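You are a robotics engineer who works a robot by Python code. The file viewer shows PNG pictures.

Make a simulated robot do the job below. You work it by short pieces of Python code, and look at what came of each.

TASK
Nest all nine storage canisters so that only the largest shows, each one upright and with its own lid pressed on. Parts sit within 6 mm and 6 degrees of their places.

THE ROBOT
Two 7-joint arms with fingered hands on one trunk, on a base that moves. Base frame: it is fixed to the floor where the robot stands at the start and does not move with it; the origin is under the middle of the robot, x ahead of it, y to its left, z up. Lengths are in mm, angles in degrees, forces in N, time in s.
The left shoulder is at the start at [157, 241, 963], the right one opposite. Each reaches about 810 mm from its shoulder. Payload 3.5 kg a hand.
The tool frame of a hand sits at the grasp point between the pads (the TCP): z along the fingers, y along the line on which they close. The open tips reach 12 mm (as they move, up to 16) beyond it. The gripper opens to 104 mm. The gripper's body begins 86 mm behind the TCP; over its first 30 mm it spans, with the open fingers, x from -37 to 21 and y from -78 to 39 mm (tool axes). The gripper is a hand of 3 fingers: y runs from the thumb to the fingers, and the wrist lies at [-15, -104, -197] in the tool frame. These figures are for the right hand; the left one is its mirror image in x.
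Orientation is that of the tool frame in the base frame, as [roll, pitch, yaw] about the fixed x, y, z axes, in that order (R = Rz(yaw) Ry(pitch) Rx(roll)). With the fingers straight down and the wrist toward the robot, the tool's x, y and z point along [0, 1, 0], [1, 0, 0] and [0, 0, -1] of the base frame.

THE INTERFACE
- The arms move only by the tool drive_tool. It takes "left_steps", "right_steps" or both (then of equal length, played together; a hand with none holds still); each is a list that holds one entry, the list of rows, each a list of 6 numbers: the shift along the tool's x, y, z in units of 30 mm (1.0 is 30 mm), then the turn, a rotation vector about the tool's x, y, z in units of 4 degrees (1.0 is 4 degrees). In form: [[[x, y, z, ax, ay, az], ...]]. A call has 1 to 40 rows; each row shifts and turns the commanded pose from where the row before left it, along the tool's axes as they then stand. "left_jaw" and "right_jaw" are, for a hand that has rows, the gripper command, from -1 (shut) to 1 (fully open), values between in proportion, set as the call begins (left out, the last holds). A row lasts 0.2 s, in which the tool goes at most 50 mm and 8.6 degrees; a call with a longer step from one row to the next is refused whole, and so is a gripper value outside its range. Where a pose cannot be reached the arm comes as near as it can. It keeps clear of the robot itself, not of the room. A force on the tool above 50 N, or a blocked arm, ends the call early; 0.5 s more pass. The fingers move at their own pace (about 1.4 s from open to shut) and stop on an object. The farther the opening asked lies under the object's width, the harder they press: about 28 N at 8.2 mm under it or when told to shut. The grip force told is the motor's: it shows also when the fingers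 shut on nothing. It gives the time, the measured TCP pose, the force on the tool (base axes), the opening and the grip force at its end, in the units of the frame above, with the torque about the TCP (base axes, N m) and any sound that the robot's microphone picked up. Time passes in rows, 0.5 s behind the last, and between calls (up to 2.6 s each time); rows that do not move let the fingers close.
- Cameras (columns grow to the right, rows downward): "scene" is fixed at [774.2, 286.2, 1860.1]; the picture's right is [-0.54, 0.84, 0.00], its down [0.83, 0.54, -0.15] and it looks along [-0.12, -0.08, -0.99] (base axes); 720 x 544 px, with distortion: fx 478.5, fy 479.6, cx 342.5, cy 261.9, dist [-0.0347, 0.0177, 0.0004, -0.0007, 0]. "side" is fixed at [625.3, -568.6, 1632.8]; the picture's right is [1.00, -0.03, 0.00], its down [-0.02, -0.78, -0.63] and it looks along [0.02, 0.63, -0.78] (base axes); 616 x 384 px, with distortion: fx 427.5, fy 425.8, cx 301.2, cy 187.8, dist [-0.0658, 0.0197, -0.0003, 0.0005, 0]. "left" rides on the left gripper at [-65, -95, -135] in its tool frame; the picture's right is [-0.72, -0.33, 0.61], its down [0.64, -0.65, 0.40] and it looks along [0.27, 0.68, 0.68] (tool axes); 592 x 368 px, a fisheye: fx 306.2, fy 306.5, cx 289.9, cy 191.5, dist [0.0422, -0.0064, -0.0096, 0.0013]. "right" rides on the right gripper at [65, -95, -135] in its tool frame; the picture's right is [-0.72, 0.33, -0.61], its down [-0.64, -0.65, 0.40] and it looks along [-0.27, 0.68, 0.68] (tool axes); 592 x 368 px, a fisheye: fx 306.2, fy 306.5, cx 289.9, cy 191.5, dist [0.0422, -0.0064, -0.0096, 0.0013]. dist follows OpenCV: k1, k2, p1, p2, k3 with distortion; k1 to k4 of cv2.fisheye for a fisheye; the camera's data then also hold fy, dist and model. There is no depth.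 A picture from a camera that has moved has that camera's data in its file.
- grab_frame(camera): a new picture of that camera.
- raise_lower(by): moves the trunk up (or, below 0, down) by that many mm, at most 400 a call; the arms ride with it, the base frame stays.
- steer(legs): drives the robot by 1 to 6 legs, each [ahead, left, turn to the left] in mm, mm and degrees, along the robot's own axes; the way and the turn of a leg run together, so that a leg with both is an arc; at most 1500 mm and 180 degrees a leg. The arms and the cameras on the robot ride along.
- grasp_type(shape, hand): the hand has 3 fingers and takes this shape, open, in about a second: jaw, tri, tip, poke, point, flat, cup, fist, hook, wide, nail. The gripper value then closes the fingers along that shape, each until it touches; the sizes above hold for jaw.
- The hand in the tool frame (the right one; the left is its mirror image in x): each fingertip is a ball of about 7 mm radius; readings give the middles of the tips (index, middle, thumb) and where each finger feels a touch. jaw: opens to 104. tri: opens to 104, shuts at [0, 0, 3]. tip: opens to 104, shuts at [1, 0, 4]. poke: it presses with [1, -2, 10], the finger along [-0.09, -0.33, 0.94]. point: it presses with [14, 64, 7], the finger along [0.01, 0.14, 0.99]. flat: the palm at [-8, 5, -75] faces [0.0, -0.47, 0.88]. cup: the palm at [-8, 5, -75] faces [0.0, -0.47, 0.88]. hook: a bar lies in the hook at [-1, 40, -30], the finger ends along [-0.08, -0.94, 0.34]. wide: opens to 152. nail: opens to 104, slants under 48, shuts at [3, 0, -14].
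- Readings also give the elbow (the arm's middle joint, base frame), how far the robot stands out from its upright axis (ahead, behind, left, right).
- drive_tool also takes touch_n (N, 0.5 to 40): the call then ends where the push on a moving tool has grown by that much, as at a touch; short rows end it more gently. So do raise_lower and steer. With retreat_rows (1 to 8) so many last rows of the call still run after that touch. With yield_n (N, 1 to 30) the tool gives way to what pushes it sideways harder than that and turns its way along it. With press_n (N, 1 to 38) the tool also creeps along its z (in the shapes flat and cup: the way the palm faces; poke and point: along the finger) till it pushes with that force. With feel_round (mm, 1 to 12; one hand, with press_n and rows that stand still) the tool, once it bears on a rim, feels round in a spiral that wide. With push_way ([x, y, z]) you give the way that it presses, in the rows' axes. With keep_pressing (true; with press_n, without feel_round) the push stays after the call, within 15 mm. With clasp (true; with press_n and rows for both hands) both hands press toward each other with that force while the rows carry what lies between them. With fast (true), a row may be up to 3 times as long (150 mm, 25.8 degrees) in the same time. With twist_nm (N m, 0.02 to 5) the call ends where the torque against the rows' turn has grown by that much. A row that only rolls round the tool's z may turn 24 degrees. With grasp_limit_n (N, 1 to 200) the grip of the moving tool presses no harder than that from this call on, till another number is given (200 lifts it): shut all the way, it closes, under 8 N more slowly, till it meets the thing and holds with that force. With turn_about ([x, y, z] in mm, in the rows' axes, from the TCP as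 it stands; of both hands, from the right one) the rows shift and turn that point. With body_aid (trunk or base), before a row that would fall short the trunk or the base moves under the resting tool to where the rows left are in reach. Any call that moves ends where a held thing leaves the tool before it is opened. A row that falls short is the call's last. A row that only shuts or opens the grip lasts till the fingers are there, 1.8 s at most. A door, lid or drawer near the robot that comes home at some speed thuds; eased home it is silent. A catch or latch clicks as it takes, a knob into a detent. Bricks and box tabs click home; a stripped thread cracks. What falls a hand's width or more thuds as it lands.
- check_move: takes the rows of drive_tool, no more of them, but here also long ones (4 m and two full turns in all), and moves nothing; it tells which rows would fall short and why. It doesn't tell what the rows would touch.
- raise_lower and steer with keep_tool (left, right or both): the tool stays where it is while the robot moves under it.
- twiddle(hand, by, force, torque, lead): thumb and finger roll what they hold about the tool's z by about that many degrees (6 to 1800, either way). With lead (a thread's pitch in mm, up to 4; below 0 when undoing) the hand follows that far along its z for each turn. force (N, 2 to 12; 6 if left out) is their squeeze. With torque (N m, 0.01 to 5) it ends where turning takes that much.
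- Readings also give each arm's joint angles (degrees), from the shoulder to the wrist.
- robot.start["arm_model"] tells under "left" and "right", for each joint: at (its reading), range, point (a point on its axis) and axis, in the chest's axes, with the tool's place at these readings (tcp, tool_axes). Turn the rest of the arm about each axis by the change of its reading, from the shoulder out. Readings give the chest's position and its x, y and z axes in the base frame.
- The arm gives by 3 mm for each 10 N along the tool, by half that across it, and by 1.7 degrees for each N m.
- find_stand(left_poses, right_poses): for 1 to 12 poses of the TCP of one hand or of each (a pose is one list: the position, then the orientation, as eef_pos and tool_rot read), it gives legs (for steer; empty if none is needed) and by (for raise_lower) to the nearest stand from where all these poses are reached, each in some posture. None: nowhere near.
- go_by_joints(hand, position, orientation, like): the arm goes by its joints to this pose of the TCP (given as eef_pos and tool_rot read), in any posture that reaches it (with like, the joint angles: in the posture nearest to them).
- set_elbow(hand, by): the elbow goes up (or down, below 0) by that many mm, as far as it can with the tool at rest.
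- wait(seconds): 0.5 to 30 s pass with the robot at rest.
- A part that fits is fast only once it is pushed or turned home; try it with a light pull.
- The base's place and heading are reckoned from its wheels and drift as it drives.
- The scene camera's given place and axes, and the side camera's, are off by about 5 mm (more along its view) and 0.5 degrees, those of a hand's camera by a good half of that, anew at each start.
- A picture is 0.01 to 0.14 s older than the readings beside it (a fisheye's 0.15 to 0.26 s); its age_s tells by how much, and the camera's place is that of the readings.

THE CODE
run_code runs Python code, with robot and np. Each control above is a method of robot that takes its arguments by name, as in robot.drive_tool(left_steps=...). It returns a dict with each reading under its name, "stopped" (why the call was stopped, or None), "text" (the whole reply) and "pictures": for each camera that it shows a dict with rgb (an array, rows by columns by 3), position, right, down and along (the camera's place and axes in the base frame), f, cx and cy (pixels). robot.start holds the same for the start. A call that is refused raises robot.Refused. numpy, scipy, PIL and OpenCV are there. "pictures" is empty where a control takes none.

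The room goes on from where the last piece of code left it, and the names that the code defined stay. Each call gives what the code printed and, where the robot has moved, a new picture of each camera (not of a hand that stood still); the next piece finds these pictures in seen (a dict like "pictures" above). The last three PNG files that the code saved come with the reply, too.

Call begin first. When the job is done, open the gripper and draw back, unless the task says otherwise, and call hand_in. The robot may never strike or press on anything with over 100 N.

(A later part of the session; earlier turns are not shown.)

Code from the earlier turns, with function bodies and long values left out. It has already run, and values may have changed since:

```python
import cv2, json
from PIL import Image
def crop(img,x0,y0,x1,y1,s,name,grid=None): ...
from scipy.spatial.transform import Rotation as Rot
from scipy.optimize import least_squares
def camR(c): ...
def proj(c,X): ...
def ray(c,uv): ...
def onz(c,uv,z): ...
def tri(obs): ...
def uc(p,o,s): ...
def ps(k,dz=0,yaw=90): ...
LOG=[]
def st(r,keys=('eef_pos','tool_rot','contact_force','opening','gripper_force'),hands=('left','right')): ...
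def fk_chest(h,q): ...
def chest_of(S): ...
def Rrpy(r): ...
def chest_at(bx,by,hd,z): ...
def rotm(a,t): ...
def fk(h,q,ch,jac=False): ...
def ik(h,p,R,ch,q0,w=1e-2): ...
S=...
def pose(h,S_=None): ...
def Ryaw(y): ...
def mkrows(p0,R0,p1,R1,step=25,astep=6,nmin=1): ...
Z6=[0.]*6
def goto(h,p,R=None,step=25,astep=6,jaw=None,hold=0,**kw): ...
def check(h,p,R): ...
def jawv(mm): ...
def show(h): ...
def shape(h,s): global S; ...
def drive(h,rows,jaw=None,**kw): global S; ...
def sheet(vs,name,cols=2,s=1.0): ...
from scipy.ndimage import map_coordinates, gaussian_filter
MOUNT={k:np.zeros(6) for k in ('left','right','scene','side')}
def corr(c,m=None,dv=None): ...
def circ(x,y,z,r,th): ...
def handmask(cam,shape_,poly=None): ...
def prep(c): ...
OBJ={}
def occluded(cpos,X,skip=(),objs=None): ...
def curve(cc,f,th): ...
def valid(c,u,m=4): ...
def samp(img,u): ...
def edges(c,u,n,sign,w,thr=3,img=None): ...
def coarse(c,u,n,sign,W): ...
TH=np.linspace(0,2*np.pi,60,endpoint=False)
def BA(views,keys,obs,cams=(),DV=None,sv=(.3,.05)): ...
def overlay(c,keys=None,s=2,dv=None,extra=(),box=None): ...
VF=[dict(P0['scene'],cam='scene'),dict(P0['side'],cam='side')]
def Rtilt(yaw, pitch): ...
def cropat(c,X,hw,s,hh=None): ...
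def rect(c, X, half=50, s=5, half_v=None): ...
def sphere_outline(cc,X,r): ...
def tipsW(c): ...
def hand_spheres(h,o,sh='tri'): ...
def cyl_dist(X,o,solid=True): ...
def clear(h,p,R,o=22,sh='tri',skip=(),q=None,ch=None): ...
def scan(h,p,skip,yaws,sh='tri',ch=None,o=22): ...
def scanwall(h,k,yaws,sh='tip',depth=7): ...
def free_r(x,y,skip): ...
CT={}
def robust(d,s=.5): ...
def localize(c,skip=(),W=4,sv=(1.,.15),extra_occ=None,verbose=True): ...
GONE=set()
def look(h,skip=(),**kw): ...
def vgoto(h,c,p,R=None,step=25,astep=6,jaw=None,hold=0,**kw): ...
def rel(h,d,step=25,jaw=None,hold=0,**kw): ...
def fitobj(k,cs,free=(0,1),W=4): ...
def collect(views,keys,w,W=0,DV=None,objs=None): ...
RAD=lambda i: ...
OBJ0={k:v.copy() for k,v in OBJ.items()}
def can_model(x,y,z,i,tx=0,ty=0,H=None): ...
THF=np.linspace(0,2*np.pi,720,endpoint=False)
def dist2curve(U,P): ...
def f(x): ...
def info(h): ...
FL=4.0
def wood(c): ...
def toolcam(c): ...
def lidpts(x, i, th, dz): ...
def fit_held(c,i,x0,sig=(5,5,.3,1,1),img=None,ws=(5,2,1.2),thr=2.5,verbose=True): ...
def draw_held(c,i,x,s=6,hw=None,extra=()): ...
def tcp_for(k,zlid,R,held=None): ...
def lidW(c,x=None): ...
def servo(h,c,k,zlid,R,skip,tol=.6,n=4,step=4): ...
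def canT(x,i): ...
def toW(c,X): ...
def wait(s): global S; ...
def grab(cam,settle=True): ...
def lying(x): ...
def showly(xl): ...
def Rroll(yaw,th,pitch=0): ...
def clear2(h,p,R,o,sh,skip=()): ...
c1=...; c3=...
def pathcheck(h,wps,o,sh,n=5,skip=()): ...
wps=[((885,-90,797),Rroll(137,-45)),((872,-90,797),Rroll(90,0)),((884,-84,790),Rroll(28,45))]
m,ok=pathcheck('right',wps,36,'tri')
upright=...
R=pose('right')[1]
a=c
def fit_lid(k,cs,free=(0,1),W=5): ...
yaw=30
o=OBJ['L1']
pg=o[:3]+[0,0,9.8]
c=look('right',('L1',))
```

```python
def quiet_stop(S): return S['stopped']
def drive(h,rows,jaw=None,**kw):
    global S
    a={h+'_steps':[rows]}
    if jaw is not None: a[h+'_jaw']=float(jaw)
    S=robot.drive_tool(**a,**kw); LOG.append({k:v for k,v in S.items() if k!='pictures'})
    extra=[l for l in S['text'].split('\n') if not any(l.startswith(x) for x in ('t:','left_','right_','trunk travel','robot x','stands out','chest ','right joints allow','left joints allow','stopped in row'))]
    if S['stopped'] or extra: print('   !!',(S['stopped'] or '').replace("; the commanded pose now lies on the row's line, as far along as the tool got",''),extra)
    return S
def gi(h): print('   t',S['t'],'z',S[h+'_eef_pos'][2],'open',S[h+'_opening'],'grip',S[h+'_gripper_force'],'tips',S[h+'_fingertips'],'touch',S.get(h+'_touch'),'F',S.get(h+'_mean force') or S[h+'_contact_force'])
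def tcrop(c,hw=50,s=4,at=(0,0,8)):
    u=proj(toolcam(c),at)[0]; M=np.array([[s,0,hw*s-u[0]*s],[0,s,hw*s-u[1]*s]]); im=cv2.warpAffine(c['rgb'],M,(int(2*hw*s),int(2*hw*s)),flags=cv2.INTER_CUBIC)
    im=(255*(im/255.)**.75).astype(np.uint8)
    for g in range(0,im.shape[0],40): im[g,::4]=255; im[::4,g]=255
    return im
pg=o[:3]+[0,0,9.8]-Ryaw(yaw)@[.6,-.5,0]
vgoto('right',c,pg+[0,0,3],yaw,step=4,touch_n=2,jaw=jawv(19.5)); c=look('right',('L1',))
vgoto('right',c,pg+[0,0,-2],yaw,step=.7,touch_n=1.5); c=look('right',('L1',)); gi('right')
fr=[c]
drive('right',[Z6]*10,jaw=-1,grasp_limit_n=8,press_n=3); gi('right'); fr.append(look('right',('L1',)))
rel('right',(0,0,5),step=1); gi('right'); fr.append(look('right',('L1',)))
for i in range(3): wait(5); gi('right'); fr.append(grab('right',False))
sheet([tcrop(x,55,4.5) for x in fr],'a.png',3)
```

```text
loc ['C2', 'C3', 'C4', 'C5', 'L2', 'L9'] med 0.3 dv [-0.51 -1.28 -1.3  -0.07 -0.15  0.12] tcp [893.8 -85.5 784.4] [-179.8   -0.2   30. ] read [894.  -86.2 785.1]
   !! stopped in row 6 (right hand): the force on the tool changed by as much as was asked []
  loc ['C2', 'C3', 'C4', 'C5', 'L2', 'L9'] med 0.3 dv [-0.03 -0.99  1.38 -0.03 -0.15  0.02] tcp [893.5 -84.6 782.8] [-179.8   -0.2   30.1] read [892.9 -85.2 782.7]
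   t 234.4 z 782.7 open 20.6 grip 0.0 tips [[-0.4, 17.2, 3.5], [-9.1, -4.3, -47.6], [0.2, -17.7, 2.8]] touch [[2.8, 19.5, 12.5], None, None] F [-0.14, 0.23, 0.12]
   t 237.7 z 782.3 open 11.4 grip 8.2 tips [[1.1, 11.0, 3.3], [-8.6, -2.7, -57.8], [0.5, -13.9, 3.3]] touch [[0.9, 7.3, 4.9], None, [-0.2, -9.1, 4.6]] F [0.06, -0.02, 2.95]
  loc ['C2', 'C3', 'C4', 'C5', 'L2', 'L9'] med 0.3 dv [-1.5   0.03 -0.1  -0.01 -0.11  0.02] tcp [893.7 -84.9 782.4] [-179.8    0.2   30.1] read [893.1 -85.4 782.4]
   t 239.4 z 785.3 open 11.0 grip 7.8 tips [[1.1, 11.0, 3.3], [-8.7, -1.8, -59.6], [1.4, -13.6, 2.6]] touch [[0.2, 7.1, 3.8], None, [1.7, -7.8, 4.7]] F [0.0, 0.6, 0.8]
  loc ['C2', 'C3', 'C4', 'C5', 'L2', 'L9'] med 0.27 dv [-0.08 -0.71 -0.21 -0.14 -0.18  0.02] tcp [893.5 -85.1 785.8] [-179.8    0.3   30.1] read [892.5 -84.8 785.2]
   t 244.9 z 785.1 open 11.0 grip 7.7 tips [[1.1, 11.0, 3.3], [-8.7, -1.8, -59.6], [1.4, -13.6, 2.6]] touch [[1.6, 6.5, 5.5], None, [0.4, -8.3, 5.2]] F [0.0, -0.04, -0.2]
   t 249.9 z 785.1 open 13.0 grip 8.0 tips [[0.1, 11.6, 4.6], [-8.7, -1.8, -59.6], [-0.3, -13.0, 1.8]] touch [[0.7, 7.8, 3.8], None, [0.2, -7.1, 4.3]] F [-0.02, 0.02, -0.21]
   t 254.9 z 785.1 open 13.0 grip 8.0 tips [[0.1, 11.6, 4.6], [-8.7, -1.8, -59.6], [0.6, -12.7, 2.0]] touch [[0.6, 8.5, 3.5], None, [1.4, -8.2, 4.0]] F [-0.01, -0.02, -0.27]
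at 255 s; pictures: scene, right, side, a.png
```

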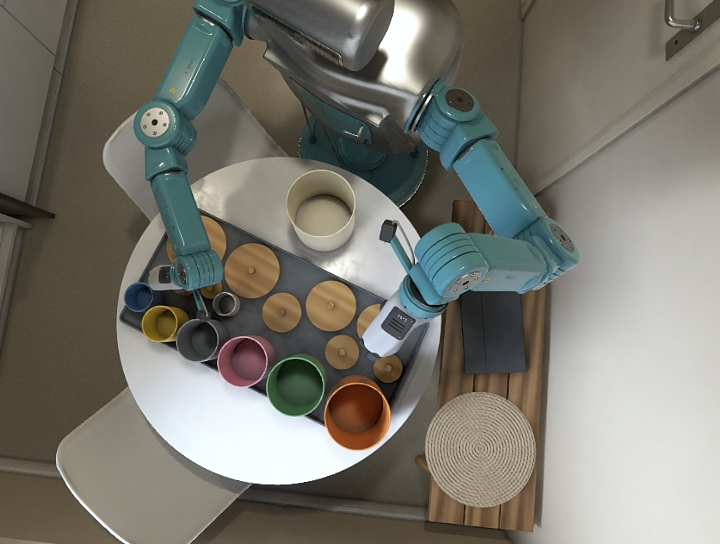

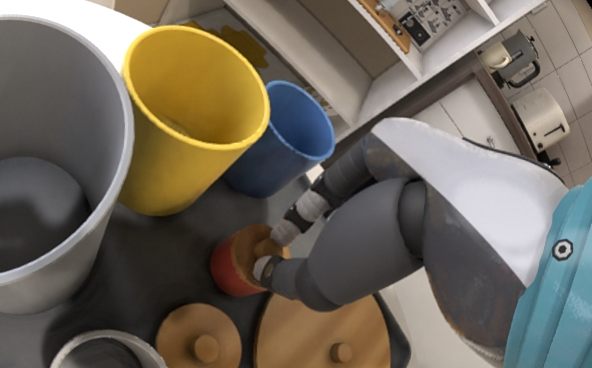

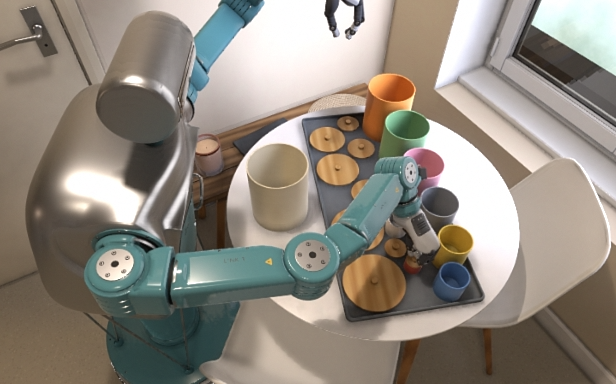

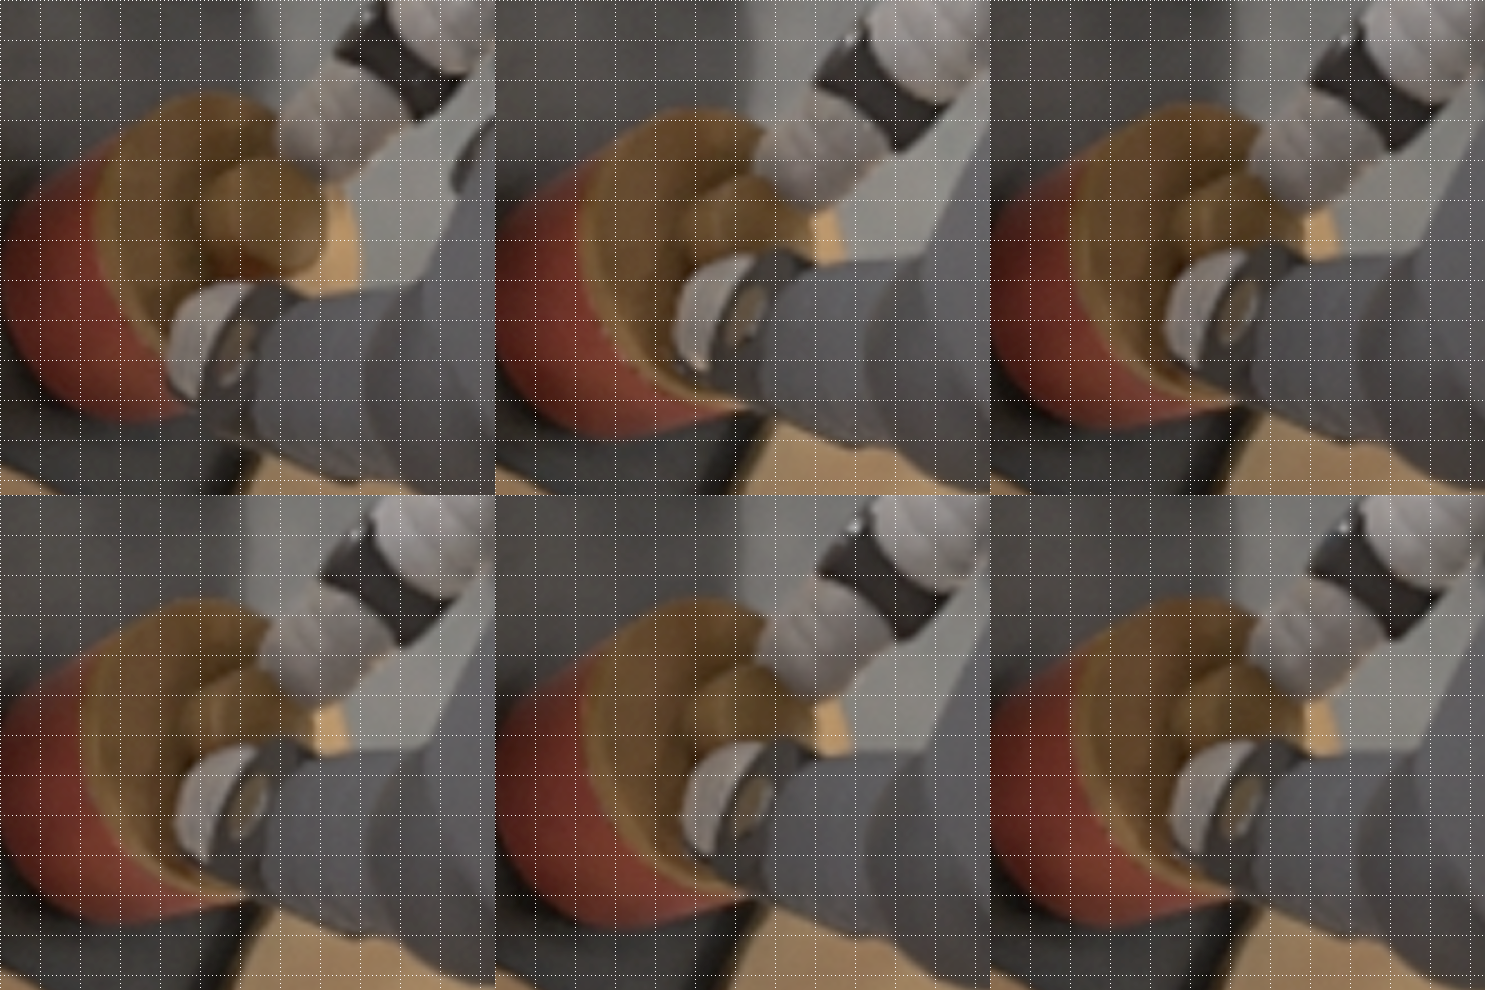

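```python
def drift(a,b,box):
    x0,y0,x1,y1=box; A=a['rgb'].astype(np.float32); B=b['rgb'].astype(np.float32)
    f=lambda I:cv2.GaussianBlur(I[...,0]-I[...,2]+I[...,1]*.5,(0,0),1)
    A,B=f(A),f(B); r=cv2.matchTemplate(cv2.resize(B[y0-6:y1+6,x0-6:x1+6],None,fx=5,fy=5,interpolation=cv2.INTER_CUBIC),cv2.resize(A[y0:y1,x0:x1],None,fx=5,fy=5,interpolation=cv2.INTER_CUBIC),cv2.TM_CCOEFF_NORMED)
    _,m,_,l=cv2.minMaxLoc(r); return (np.array(l)-30)/5,round(m,2)
fr2=[fr[-1]]
for rep in range(3):
    p0,R0=pose('right'); rows=[]
    for d in [(0,0,6),(6,0,0),(0,-10,0),(0,0,-6),(0,0,6),(-6,0,0),(0,10,0),(0,0,-6)]*2: rows+=mkrows(p0,R0,p0+d,R0,10)
    drive('right',rows); gi('right'); fr2.append(grab('right')); print(drift(fr2[0],fr2[-1],(215,222,295,295)))
sheet([tcrop(x,55,3.5) for x in fr2],'a.png',4)
```

```text
t 258.5 z 785.7 open 12.9 grip 7.8 tips [[0.1, 11.6, 4.6], [-8.7, -1.8, -59.6], [0.6, -12.7, 2.0]] touch [[1.2, 8.1, 3.9], None, [0.8, -7.8, 4.7]] F [-0.2, -0.7, -0.5]
(array([ 0.4, -0.2]), 0.99)
   t 262.7 z 785.7 open 12.3 grip 7.7 tips [[0.1, 11.6, 4.6], [-8.7, -1.8, -59.6], [0.4, -13.1, 2.0]] touch [[1.3, 6.1, 4.6], None, [-0.1, -7.5, 3.2]] F [0.7, 0.6, -0.1]
(array([0.8, 0.6]), 0.99)
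   t 266.7 z 786.9 open 12.3 grip 7.8 tips [[0.1, 11.6, 4.6], [-8.7, -1.8, -59.6], [1.5, -13.4, 1.7]] touch [[1.2, 7.3, 4.5], None, [0.8, -8.2, 3.8]] F [0.1, -1.1, 0.5]
(array([0. , 0.4]), 0.99)
at 267 s; pictures: scene, side, a.png
```

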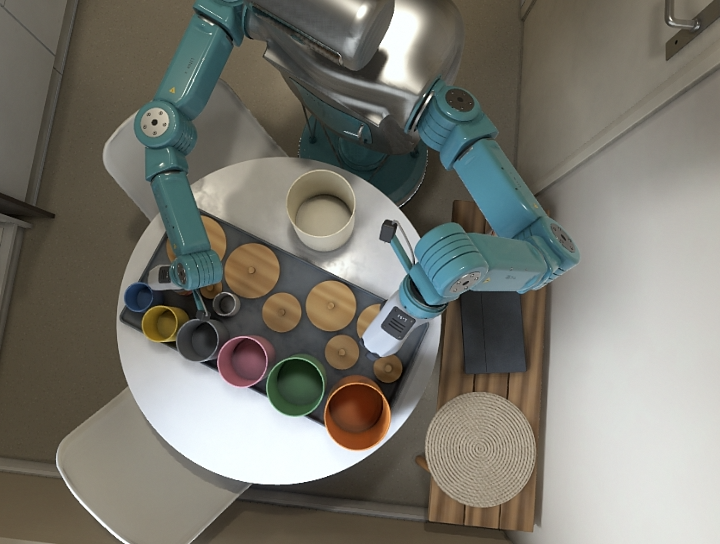

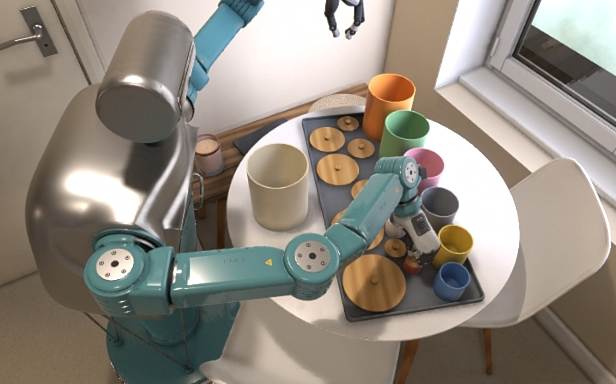

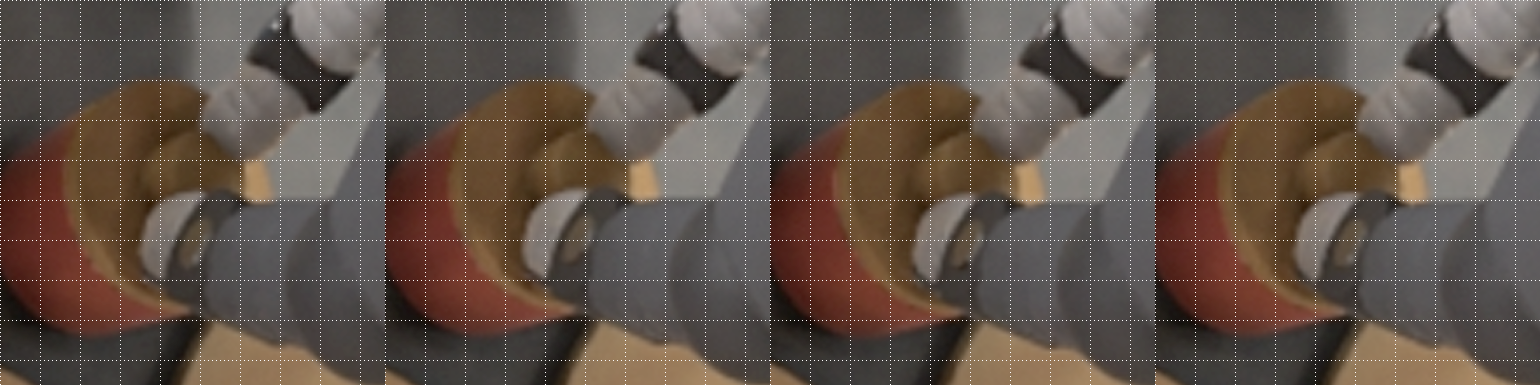

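```python
HT={'right':[(592,185),(560,170),(470,130),(385,116),(364,130),(360,140),(308,172),(298,192),(283,212),(270,226),(270,240),(282,248),(292,244),(300,250),(270,254),(257,258),(251,268),(255,280),(268,287),(298,302),(325,314),(380,292),(425,270),(434,310),(490,368),(592,368)]}
HT['left']=[(586-x if x<592 else 0,y) for x,y in HT['right']]
CANH=lambda i:28.6+17.75*(i-1)
def lab(c):
    if 'lab' not in c: c['lab']=cv2.cvtColor((c['rgb']/255.).astype(np.float32),cv2.COLOR_RGB2Lab).astype(float)*[1.2,2,2]
    return c['lab']
def edges_col(c,u,n,w,thr=2):
    L=lab(c); s=np.arange(-w-1,w+1.01,.25); t=np.stack([-n[:,1],n[:,0]],1); g=0
    for ch in range(3):
        pr=sum(samp(L[...,ch],u[:,None]+s[None,:,None]*n[:,None]+k*t[:,None]) for k in(-1.5,0,1.5))/3
        g=g+(gaussian_filter(pr,(0,2.5),order=(0,1),mode='nearest')*4)**2
    g=np.sqrt(g)[:,3:-3]; s=s[3:-3]; j=g.argmax(1); ok=(j>0)&(j<len(s)-1); j=np.clip(j,1,len(s)-2); i=np.arange(len(u))
    a,b,d=g[i,j-1],g[i,j],g[i,j+1]; off=s[j]+.25*np.clip(.5*(a-d)/np.minimum(a-2*b+d,-1e-9),-1,1)
    return u+off[:,None]*n, ok&(b>thr)
def outline(x,i,cam,with_can,hide_below=None):
    # returns (theta, dz, kind) samples of the visible outline, tool frame
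    th0=np.linspace(0,2*np.pi,120,endpoint=False); R=cv2.Rodrigues(np.radians([x[3],x[4],0.]))[0]; cl=R.T@(CT[cam][0]-x[:3])
    a=np.arctan2(cl[1],cl[0]); b=np.arccos(min(1,RAD(i)/np.hypot(*cl[:2]))); near=np.cos(th0-a)>np.cos(b)
    th=list(th0); dz=list(np.where(near,FL,0.)); kind=[0]*120
    if with_can:
        H=FL+CANH(i); m=np.cos(th0-a)>np.cos(b*.95); th+=list(th0[m]); dz+=[H]*m.sum(); kind+=[0]*m.sum()
        for sg in(-1,1):
            zz=np.arange(FL+2,H-2,2.); th+=[a+sg*b]*len(zz); dz+=list(zz); kind+=[1]*len(zz)
    return np.array(th),np.array(dz),np.array(kind)
def fit_held(c,i,x0,with_can=False,sig=(3,3,.3,2,2),ws=(4,2,1.2),verbose=True,zmin=None):
    prep(c); tc=toolcam(c); m=dict(c); m['mask']=handmask(c['cam'],c['rgb'].shape,HT[c['cam']]); x=np.array(x0,float); x0=x.copy()
    for w in ws:
        th,dz,kind=outline(x,i,c['cam'],with_can)
        if zmin is not None: k=dz<zmin; th,dz,kind=th[k],dz[k],kind[k]
        u=proj(tc,lidpts(x,i,th,dz)); t=proj(tc,lidpts(x,i,th+1e-3*(kind==0),dz+.1*(kind==1)))-u; t/=np.linalg.norm(t,axis=1)[:,None]; n=np.stack([t[:,1],-t[:,0]],1)
        ok=valid(m,u); e,g=edges_col(c,u[ok],n[ok],w); th,dz,e,n=th[ok][g],dz[ok][g],e[g],n[ok][g]
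        s=least_squares(lambda y:np.r_[robust(((proj(tc,lidpts(y,i,th,dz))-e)*n).sum(1)),(y-x0)/np.array(sig)],x); x=s.x
    if verbose: print('  held',x.round(2),'bottom',lidpts(x,i,TH,FL+CANH(i)).mean(0).round(1) if with_can else '','n',len(e),'of',ok.sum(),'med',np.median(np.abs(s.fun[:-5])).round(2))
    c['held_e']=e; return x
def draw_held(c,i,x,size=700,with_can=False,extra=(),hw=None):
    tc=toolcam(c); cs_=[lidpts(x,i,TH,0),lidpts(x,i,TH,FL)]+([lidpts(x,i,TH,FL+CANH(i))] if with_can else [])
    U=proj(tc,np.concatenate(cs_)); u0=(U.max(0)+U.min(0))/2; hw=hw or (U.max(0)-U.min(0)).max()/2+22; s=size/2/hw
    M=np.array([[s,0,hw*s-u0[0]*s],[0,s,hw*s-u0[1]*s]]); im=cv2.warpAffine(c['rgb'],M,(size,size),flags=cv2.INTER_CUBIC); im=(255*(im/255.)**.8).astype(np.uint8)
    def dots(U,col):
        for u in U: cv2.circle(im,tuple(np.round((M@[u[0],u[1],1])*4).astype(int).tolist()),5,col,-1,cv2.LINE_AA,2)
    for X,col in zip(cs_,[(0,255,255),(0,255,0),(255,255,0)]): dots(proj(tc,X),col)
    for X in extra: dots(proj(c['cc'],X),(255,0,255))
    return im
c=fr2[-1]; HELD=fit_held(c,1,[.7,-.6,10.2,0,0],True); a=draw_held(c,1,HELD,700,True)
GONE.add('L1'); o=OBJ['C2']; yaw=160
wps=[((888,-80,840),40),((872,-25,842),110),((872,18,842),160)]
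m,ok=pathcheck('right',wps,12,'tip')
for p,R in wps: goto('right',p,R,step=10,astep=5); gi('right')
c=look('right'); HELD=fit_held(c,1,HELD,True); fitobj('C2',[c])
sheet([a,draw_held(c,1,HELD,700,True,[circ(*o[:3],o[3],TH)],hw=80)],'a.png')
```

```text
held [ 1.41  0.08 10.18 -0.2  -0.42] bottom [ 1.2  0.2 42.8] n 137 of 142 med 0.09
[((27.3, 'C3', 0), 0), ((33.2, 'C5', 0), 0), ((27.9, 'C5', 0), 0)] ['every row is in reach']
   t 268.9 z 838.2 open 12.3 grip 7.9 tips [[0.1, 11.6, 4.6], [-8.7, -1.8, -59.6], [1.5, -13.4, 1.7]] touch [[0.8, 6.3, 3.9], None, [1.9, -8.2, 4.1]] F [0.2, -0.5, 0.0]
   t 272.1 z 844.0 open 12.3 grip 7.6 tips [[0.1, 11.6, 4.6], [-8.7, -1.8, -59.6], [1.5, -13.4, 1.7]] touch [[0.7, 7.0, 3.1], None, [1.4, -7.6, 4.5]] F [0.1, -0.9, -0.3]
   !! stopped in row 11 (right hand): the held thing left the tool; the commanded pose is now the measured one []
   t 275.1 z 841.9 open 0.4 grip 3.5 tips [[1.5, 6.9, 4.8], [-8.3, -3.7, -47.1], [-0.4, -8.2, 2.9]] touch None F [-0.2, 0.1, 0.6]
  loc ['C2', 'C4', 'C5', 'C6', 'C7', 'C8', 'L2', 'L3', 'L4', 'L5', 'L6', 'L7', 'L8', 'L9'] med 0.16 dv [-0.83 -0.86  1.16  0.06  0.03 -0.15] tcp [869.8  18.9 840.7] [179.8  -0.1 160.1] read [869.9  20.1 842. ]
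  held [ 2.43 -0.33 10.21 -3.65 -0.46] bottom [ 2.2  1.7 42.7] n 61 of 143 med 0.5
  fit C2 [872.98  23.98 785.37  23.47  26.2 ] was [873.56  23.18 785.37] n 58 med 0.24
at 276 s; pictures: scene, right, side, a.png
```

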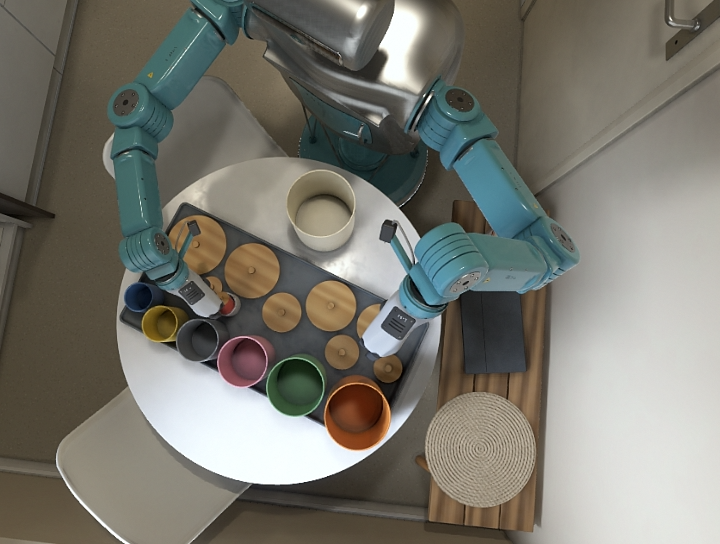

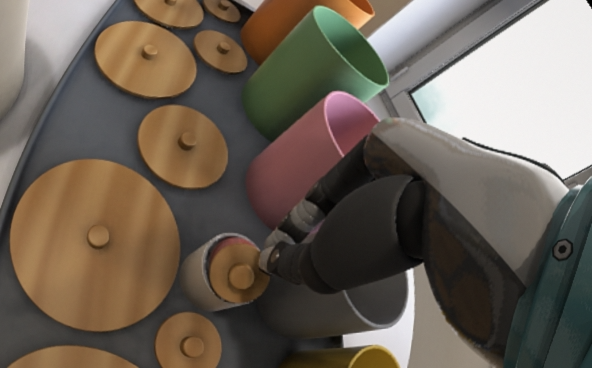

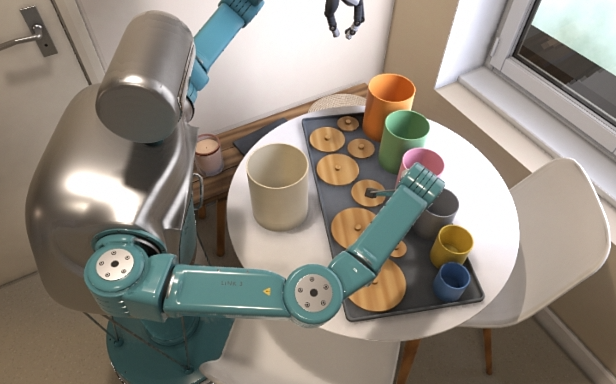

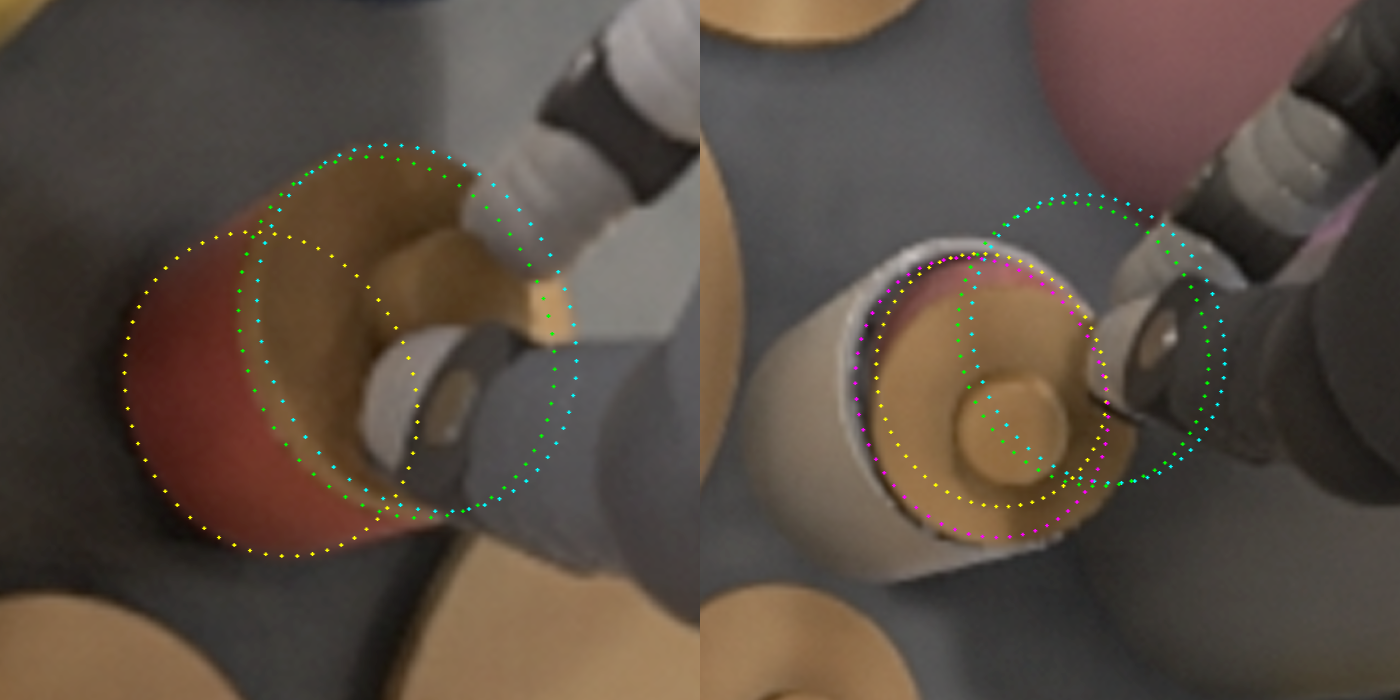

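```python
va=c
goto('right',(850,-40,850),110); vb=look('right',('C2',))
goto('right',(830,30,850),170); vc=look('right',('C2',))
X=np.array([875,21,790.])
sheet([cropat(v,X,55,4.5) for v in (va,vb,vc)],'a.png',3)
s1=grab('side',False); s2=grab('scene',False)
sheet([cropat(v,X,30,10) for v in (s1,s2)],'b.png',2)
```

```text
loc ['C3', 'C5', 'C6', 'L2', 'L4', 'L5', 'L7', 'L8', 'L9'] med 0.13 dv [ 0.3  -0.14  0.35  0.04 -0.07 -0.07] tcp [849.9 -40.8 849.5] [179.8  -0.  109.8] read [850.5 -40.5 850.5]
  loc ['C5', 'C7', 'C8', 'L2', 'L3', 'L4', 'L5', 'L6', 'L7', 'L8'] med 0.12 dv [-0.34 -0.14  0.57 -0.    0.12 -0.17] tcp [829.1  30.2 848.5] [179.8  -0.2 169.9] read [829.7  30.7 849. ]
at 282 s; pictures: scene, right, side, a.png, b.png
```

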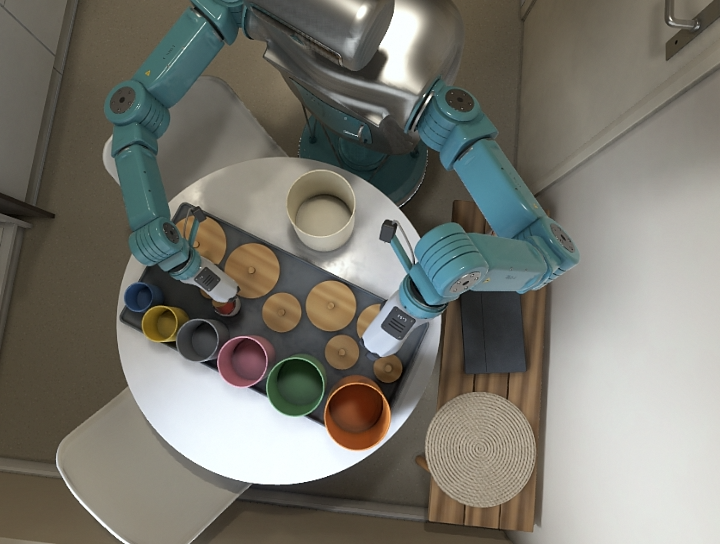

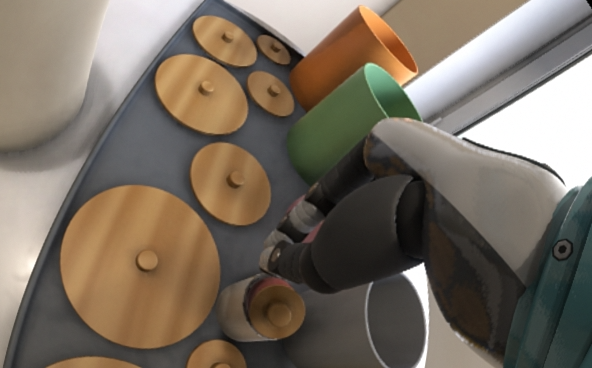

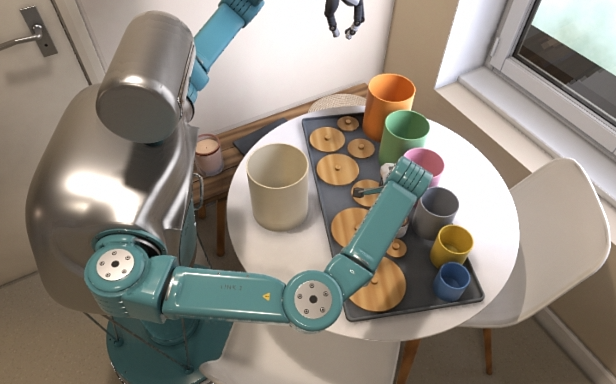

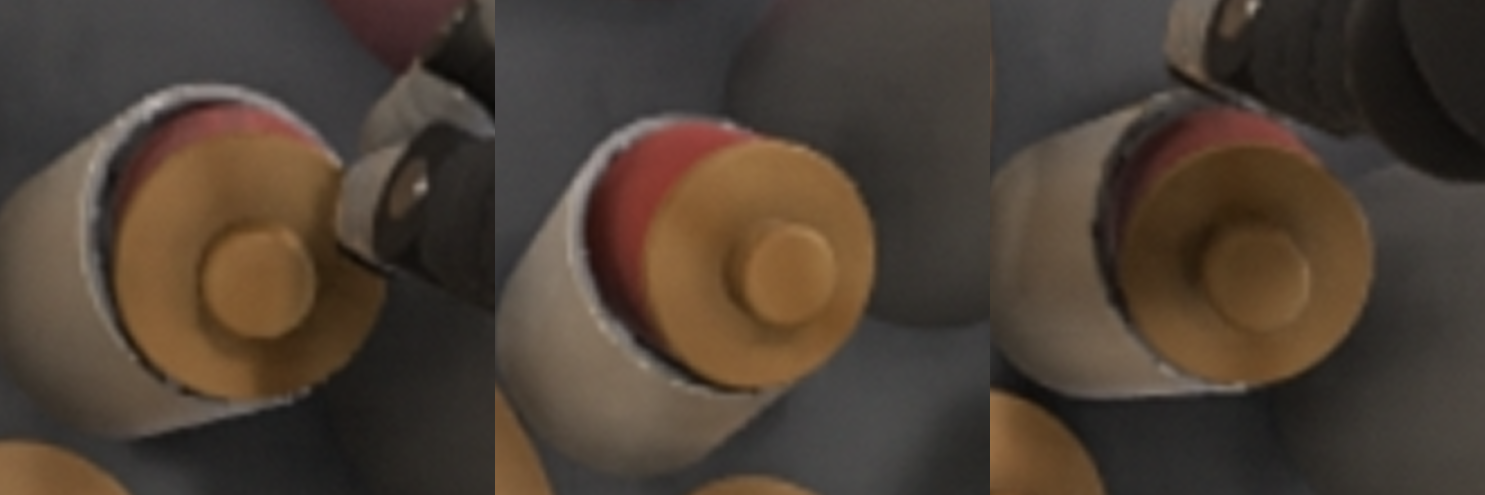

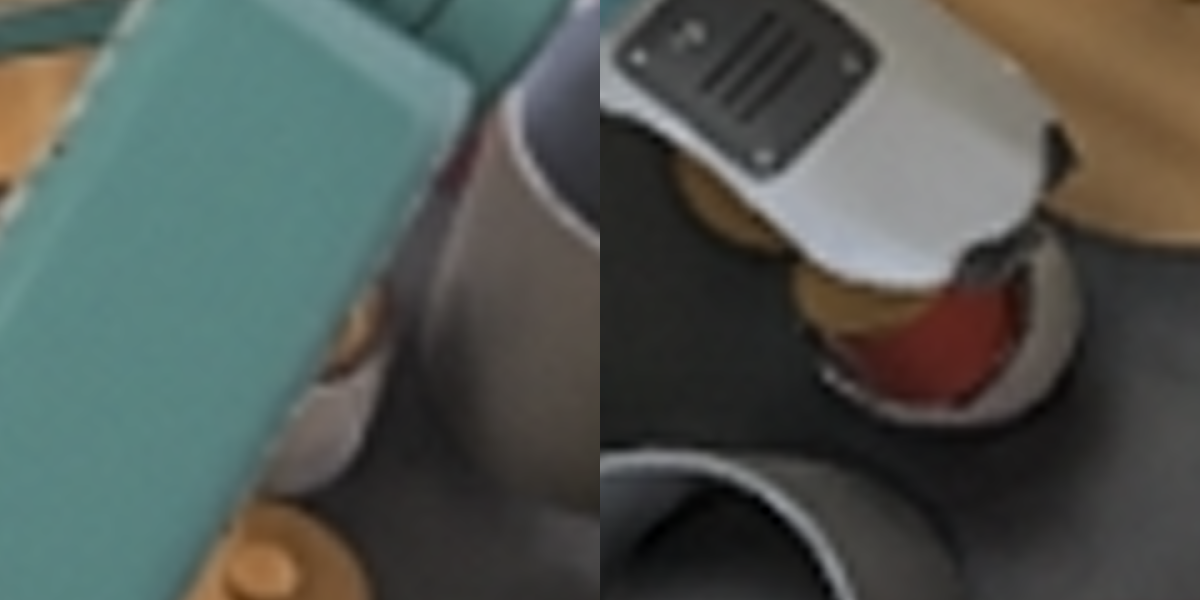

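```python
def un(v,p,off): return proj(corr(v),X)[0]+(np.array(p,float)-[off,0]-247.5)/4.5
D_=[(va,0,[(115,265),(150,170),(240,135),(330,160),(385,295),(340,370),(260,398),(160,365)],(262,282)),
(vb,495,[(645,270),(685,180),(775,138),(850,175),(876,250),(840,335),(750,388),(675,350)],(790,273)),
(vc,990,[(1122,260),(1160,180),(1245,143),(1340,185),(1374,255),(1335,345),(1240,384),(1150,335)],(1260,280))]
def f(x):
    R=Rot.from_rotvec(np.radians([x[3],x[4],0])).as_matrix(); r=[]
    for v,off,P,kn in D_:
        r+=list(dist2curve(proj(v['cc'],x[:3]+circ(0,0,-1,20.,THF)@R.T),[un(v,p,off) for p in P])); r+=list((proj(v['cc'],x[:3]+R@[0,0,8.5])[0]-un(v,kn,off))*2)
    return np.array(r)
s=least_squares(f,[868,15,797,25,-25],diff_step=1e-4); xw=s.x; Rw=Rot.from_rotvec(np.radians([xw[3],xw[4],0])).as_matrix(); ax=Rw[:,2]
print(xw.round(1),np.abs(s.fun).mean(),'axis',ax.round(2),'tilt',np.degrees(np.arccos(ax[2])),'dir',np.degrees(np.arctan2(ax[1],ax[0])))
o2=fitobj('C2',[va,vb,vc]); 
for nm,dz in (('top',0),('bottom',-32.6)):
    P=xw[:3]+circ(0,0,dz,19.8,TH)@Rw.T; lo,hi=P[P[:,2].argmin()],P[P[:,2].argmax()]; print(nm,lo.round(1),np.hypot(*(lo-o2[:3])[:2]).round(1),hi.round(1),np.hypot(*(hi-o2[:3])[:2]).round(1))
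print('knob',xw[:3]+ax*8.5)
```

```text
[869.   14.2 802.7  28.6 -17. ] 0.45199662616814135 axis [-0.28 -0.47  0.84] tilt 33.28966331783348 dir -120.71858101560406
  fit C2 [873.02  23.97 785.37  23.47  26.2 ] was [873.56  23.18 785.37] n 121 med 0.27
top [860.8  -0.2 791.9] 27.1 [877.3  28.5 813.6] 6.2
bottom [869.9  15.2 764.6] 9.3 [886.4  43.9 786.4] 24.0
knob [866.64715579  10.15668192 809.85359161]
at 282 s; pictures: none, as the robot has not moved
```

```python
d=2.7
for h in('left','right'):
    MOUNT[h][:3]+=CT[h][1]@[0,0,d]; CT[h]=(CT[h][0]+[0,0,d],CT[h][1])
for v in VF: MOUNT[v['cam']][:3]+=camR(v)@[0,0,-d]
OBJ['C2']=o2
for k in OBJ: OBJ[k][2]-=d; OBJ0[k][2]-=d
xw[2]-=d; TRAY=739.3-d
for v in (c1,c3,vb,vc): localize(v,('C2',))
tl=np.degrees(np.arccos(ax[2])); yaw=np.degrees(np.arctan2(ax[1],ax[0]))+180
Rg=Rroll(yaw,tl); print(yaw,tl,Rg[:,2],-ax)
pg=xw[:3]-ax*5.5+ax*3.7-Rg[:,1]*.8
print(pg,clear2('right',pg,Rg,48,'tri',('C2',)),clear2('right',pg,Rg,48,'tri'))
goto('right',(845,-10,860),110); shape('right','tri'); drive('right',[Z6],jaw=jawv(48))
wps=[(pg+ax*50,Rg)]; m,ok=pathcheck('right',wps,48,'tri')
if ok and m>5:
    goto('right',pg+ax*50,Rg); c=look('right',('C2',))
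    vgoto('right',c,pg+ax*22,Rg,step=8,touch_n=2); c=look('right',('C2',))
    Image.fromarray(overlay(c,['C2'],5,dv=c['dv'],extra=[xw[:3]+circ(0,0,dz,19.8,TH)@Rw.T for dz in(0,-4)],box=(170,170,360,340))).save('a.png')
```

```text
loc ['C3', 'L2', 'L8', 'L9'] med 0.22 dv [ 0.3   0.23 -0.03 -0.15  0.06 -0.1 ] tcp [897.6 -84.5 761.2] [-179.9   44.7  137.1] read [897.7 -83.4 762.8]
  loc ['C3', 'L2', 'L8', 'L9'] med 0.18 dv [-0.07  0.9  -0.15 -0.16  0.06 -0.02] tcp [897.8 -84.4 763.9] [180.   44.8 137. ] read [898.1 -83.2 764.6]
  loc ['C3', 'C5', 'C6', 'L2', 'L4', 'L5', 'L7', 'L8', 'L9'] med 0.13 dv [ 0.3  -0.13  0.34  0.04 -0.07 -0.07] tcp [849.9 -40.8 849.5] [179.8  -0.  109.8] read [850.5 -40.5 850.5]
  loc ['C5', 'C7', 'C8', 'L2', 'L3', 'L4', 'L5', 'L6', 'L7', 'L8'] med 0.12 dv [-0.35 -0.13  0.56 -0.    0.12 -0.17] tcp [829.1  30.2 848.5] [179.8  -0.2 169.9] read [829.7  30.7 849. ]
59.28141898439594 33.28966331783348 [ 0.28037576  0.47185795 -0.8359064 ] [ 0.28037576  0.47185795 -0.8359064 ]
[868.84727681  15.42547624 798.54375572] (np.float64(0.0), array([ 78.,  12., -64.,  96.,  17., -87., 108.]), (14.0, 'C5'), 'lowest', array([783., 793., 797.]), 'cam z', array([780.,  44., 943.])) (np.float64(0.0), array([ 78.,  12., -64.,  96.,  17., -87., 108.]), (5.0, 'C2'), 'lowest', array([783., 793., 797.]), 'cam z', array([780.,  44., 943.]))
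[((37.6, 'C5', 0), 0)] ['every row is in reach']
  loc ['C4', 'C5', 'C6', 'L2', 'L5', 'L8'] med 0.19 dv [ 0.04  0.26  0.36 -0.02 -0.12 -0.02] tcp [855.3  -8.1 841.5] [179.8 -32.9  59.1] read [856.1  -7.9 841.5]
  loc ['C4', 'C5', 'C6', 'L5', 'L8'] med 0.18 dv [ 0.47 -0.39 -0.12 -0.12 -0.07 -0.03] tcp [862.4   5.2 815.4] [179.9 -33.5  59.5] read [863.2   7.2 814.8]
at 292 s; pictures: scene, right, side, a.png
```

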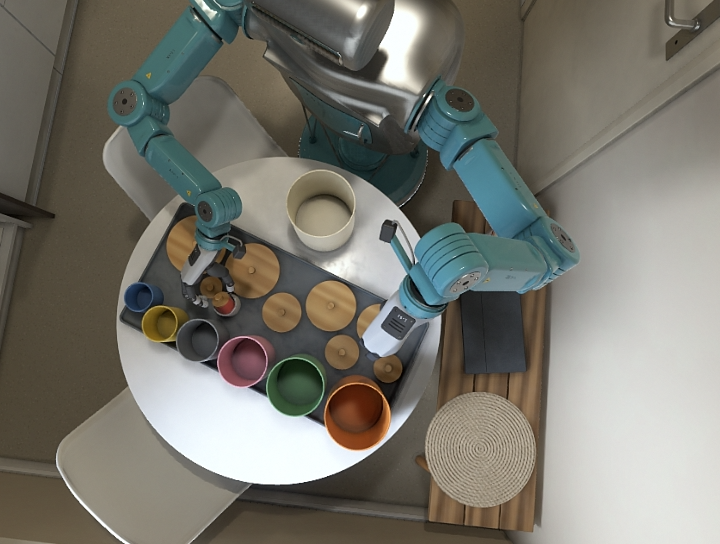

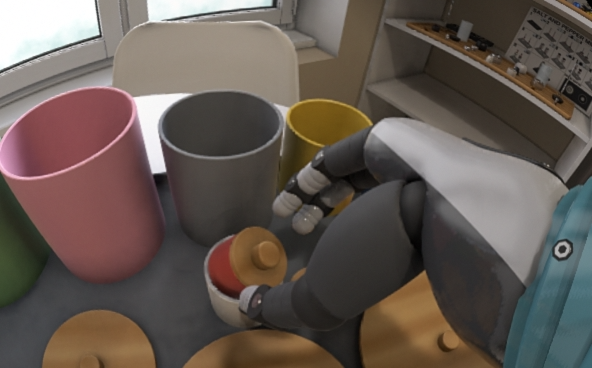

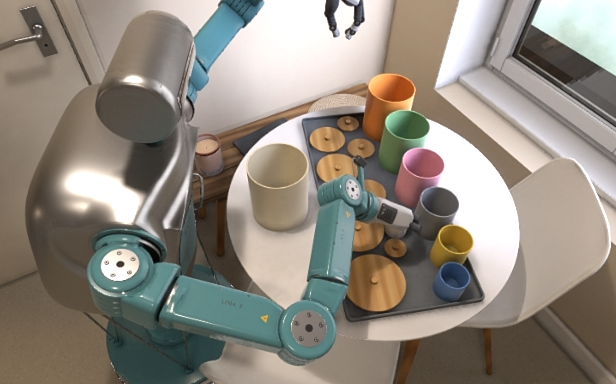

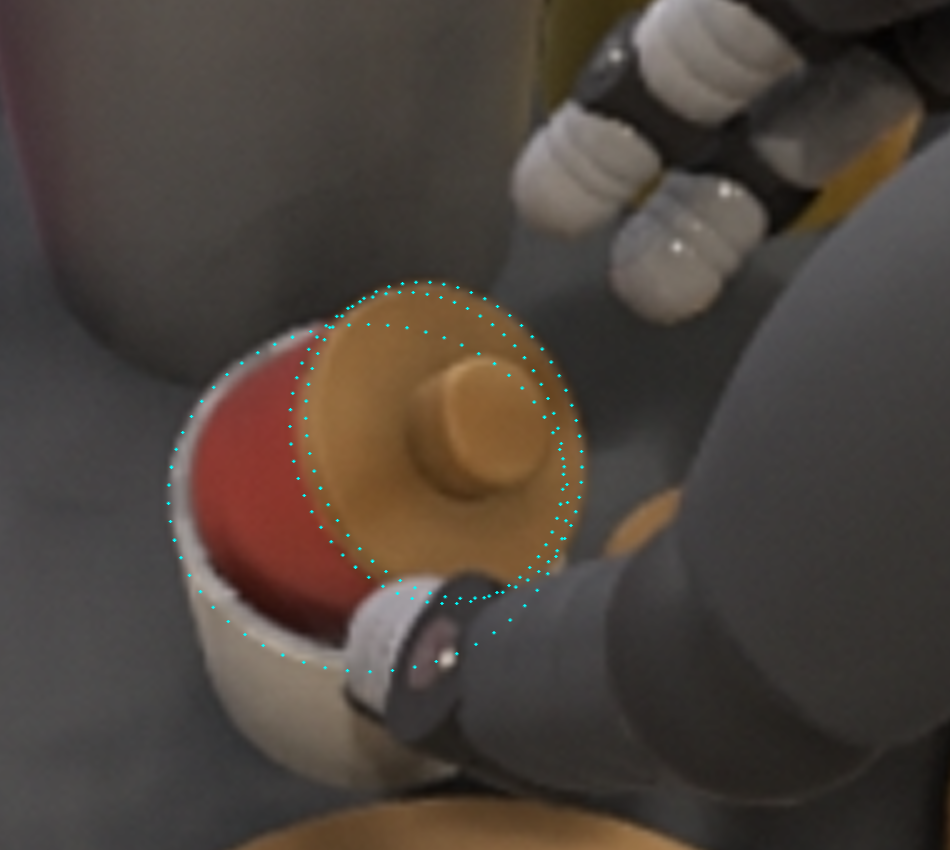

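```python
vgoto('right',c,pg+ax*8,Rg,step=5,touch_n=2); c=look('right',('C2',))
vgoto('right',c,pg,Rg,step=2,touch_n=1.5); stp=S['stopped']; c=look('right',('C2',)); show('right')
print(scan('right',np.r_[OBJ['C2'][:2],792],('C2','C1'),range(15,200,15),o=44))
if not stp:
    drive('right',[Z6]*3,jaw=-1,grasp_limit_n=7); gi('right'); c1=look('right',('C2',))
    rel('right',ax*3+[0,0,3],step=1.5); gi('right'); c2=look('right',('C2',))
    sheet([tcrop(x,70,3.5,(0,0,5)) for x in (c,c1,c2)],'a.png',3)
```

```text
loc ['C4', 'C5', 'C6', 'L2', 'L5', 'L8'] med 0.22 dv [ 0.46  0.85  1.35 -0.16 -0.12  0.  ] tcp [867.3  11.9 806.6] [179.9 -33.5  59.6] read [866.5  12.3 806.2]
  loc ['C4', 'C5', 'C6', 'L2', 'L5', 'L8'] med 0.19 dv [ 1.12  0.31 -0.4  -0.21 -0.15 -0.06] tcp [868.2  14.6 798.2] [179.9 -33.5  59.1] read [867.4  14.8 797.2]
right t 295.3 [867.4, 14.8, 797.2] [-179.8, -33.5, 58.9] F [-0.3, -0.9, 0.4] T [0.0, -0.01, 0.0] open 48.0 grip 0.0
15:X(26)26C5 30:X(5)15C5 45:4C5 60:-6C5 75:-11C5 90:-10C5 105:-10C5 120:-8C5 135:-0C5 150:10C5 165:22C5 180:32C5 195:X(9)34C5
   t 296.5 z 797.4 open 35.8 grip 5.2 tips [[8.9, 23.8, 4.3], [-8.9, 23.9, 4.3], [0.6, -26.3, 2.6]] touch [[6.8, 18.5, 3.9], [-7.1, 19.2, 5.6], [1.3, -19.6, 2.8]] F [-0.14, 0.31, 0.17]
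  loc ['C4', 'C5', 'C6', 'L2', 'L5', 'L8'] med 0.2 dv [ 1.07  0.45 -0.3  -0.21 -0.16 -0.06] tcp [868.1  14.7 798.2] [179.9 -33.5  59.1] read [867.4  14.8 797.4]
   t 298.2 z 804.3 open 34.5 grip 6.8 tips [[8.9, 23.8, 4.3], [-8.0, 23.5, 2.6], [1.0, -25.2, 3.4]] touch [[7.0, 19.3, 2.9], [-6.2, 17.5, 2.7], [1.6, -20.3, 3.0]] F [0.9, -0.2, -0.4]
  loc ['C4', 'C5', 'C6', 'L2', 'L5', 'L8'] med 0.2 dv [-0.52 -0.15 -0.95 -0.15 -0.05 -0.07] tcp [868.   13.2 804.3] [179.9 -33.5  59.1] read [867.9  15.  804.1]
at 299 s; pictures: scene, right, side, a.png
```

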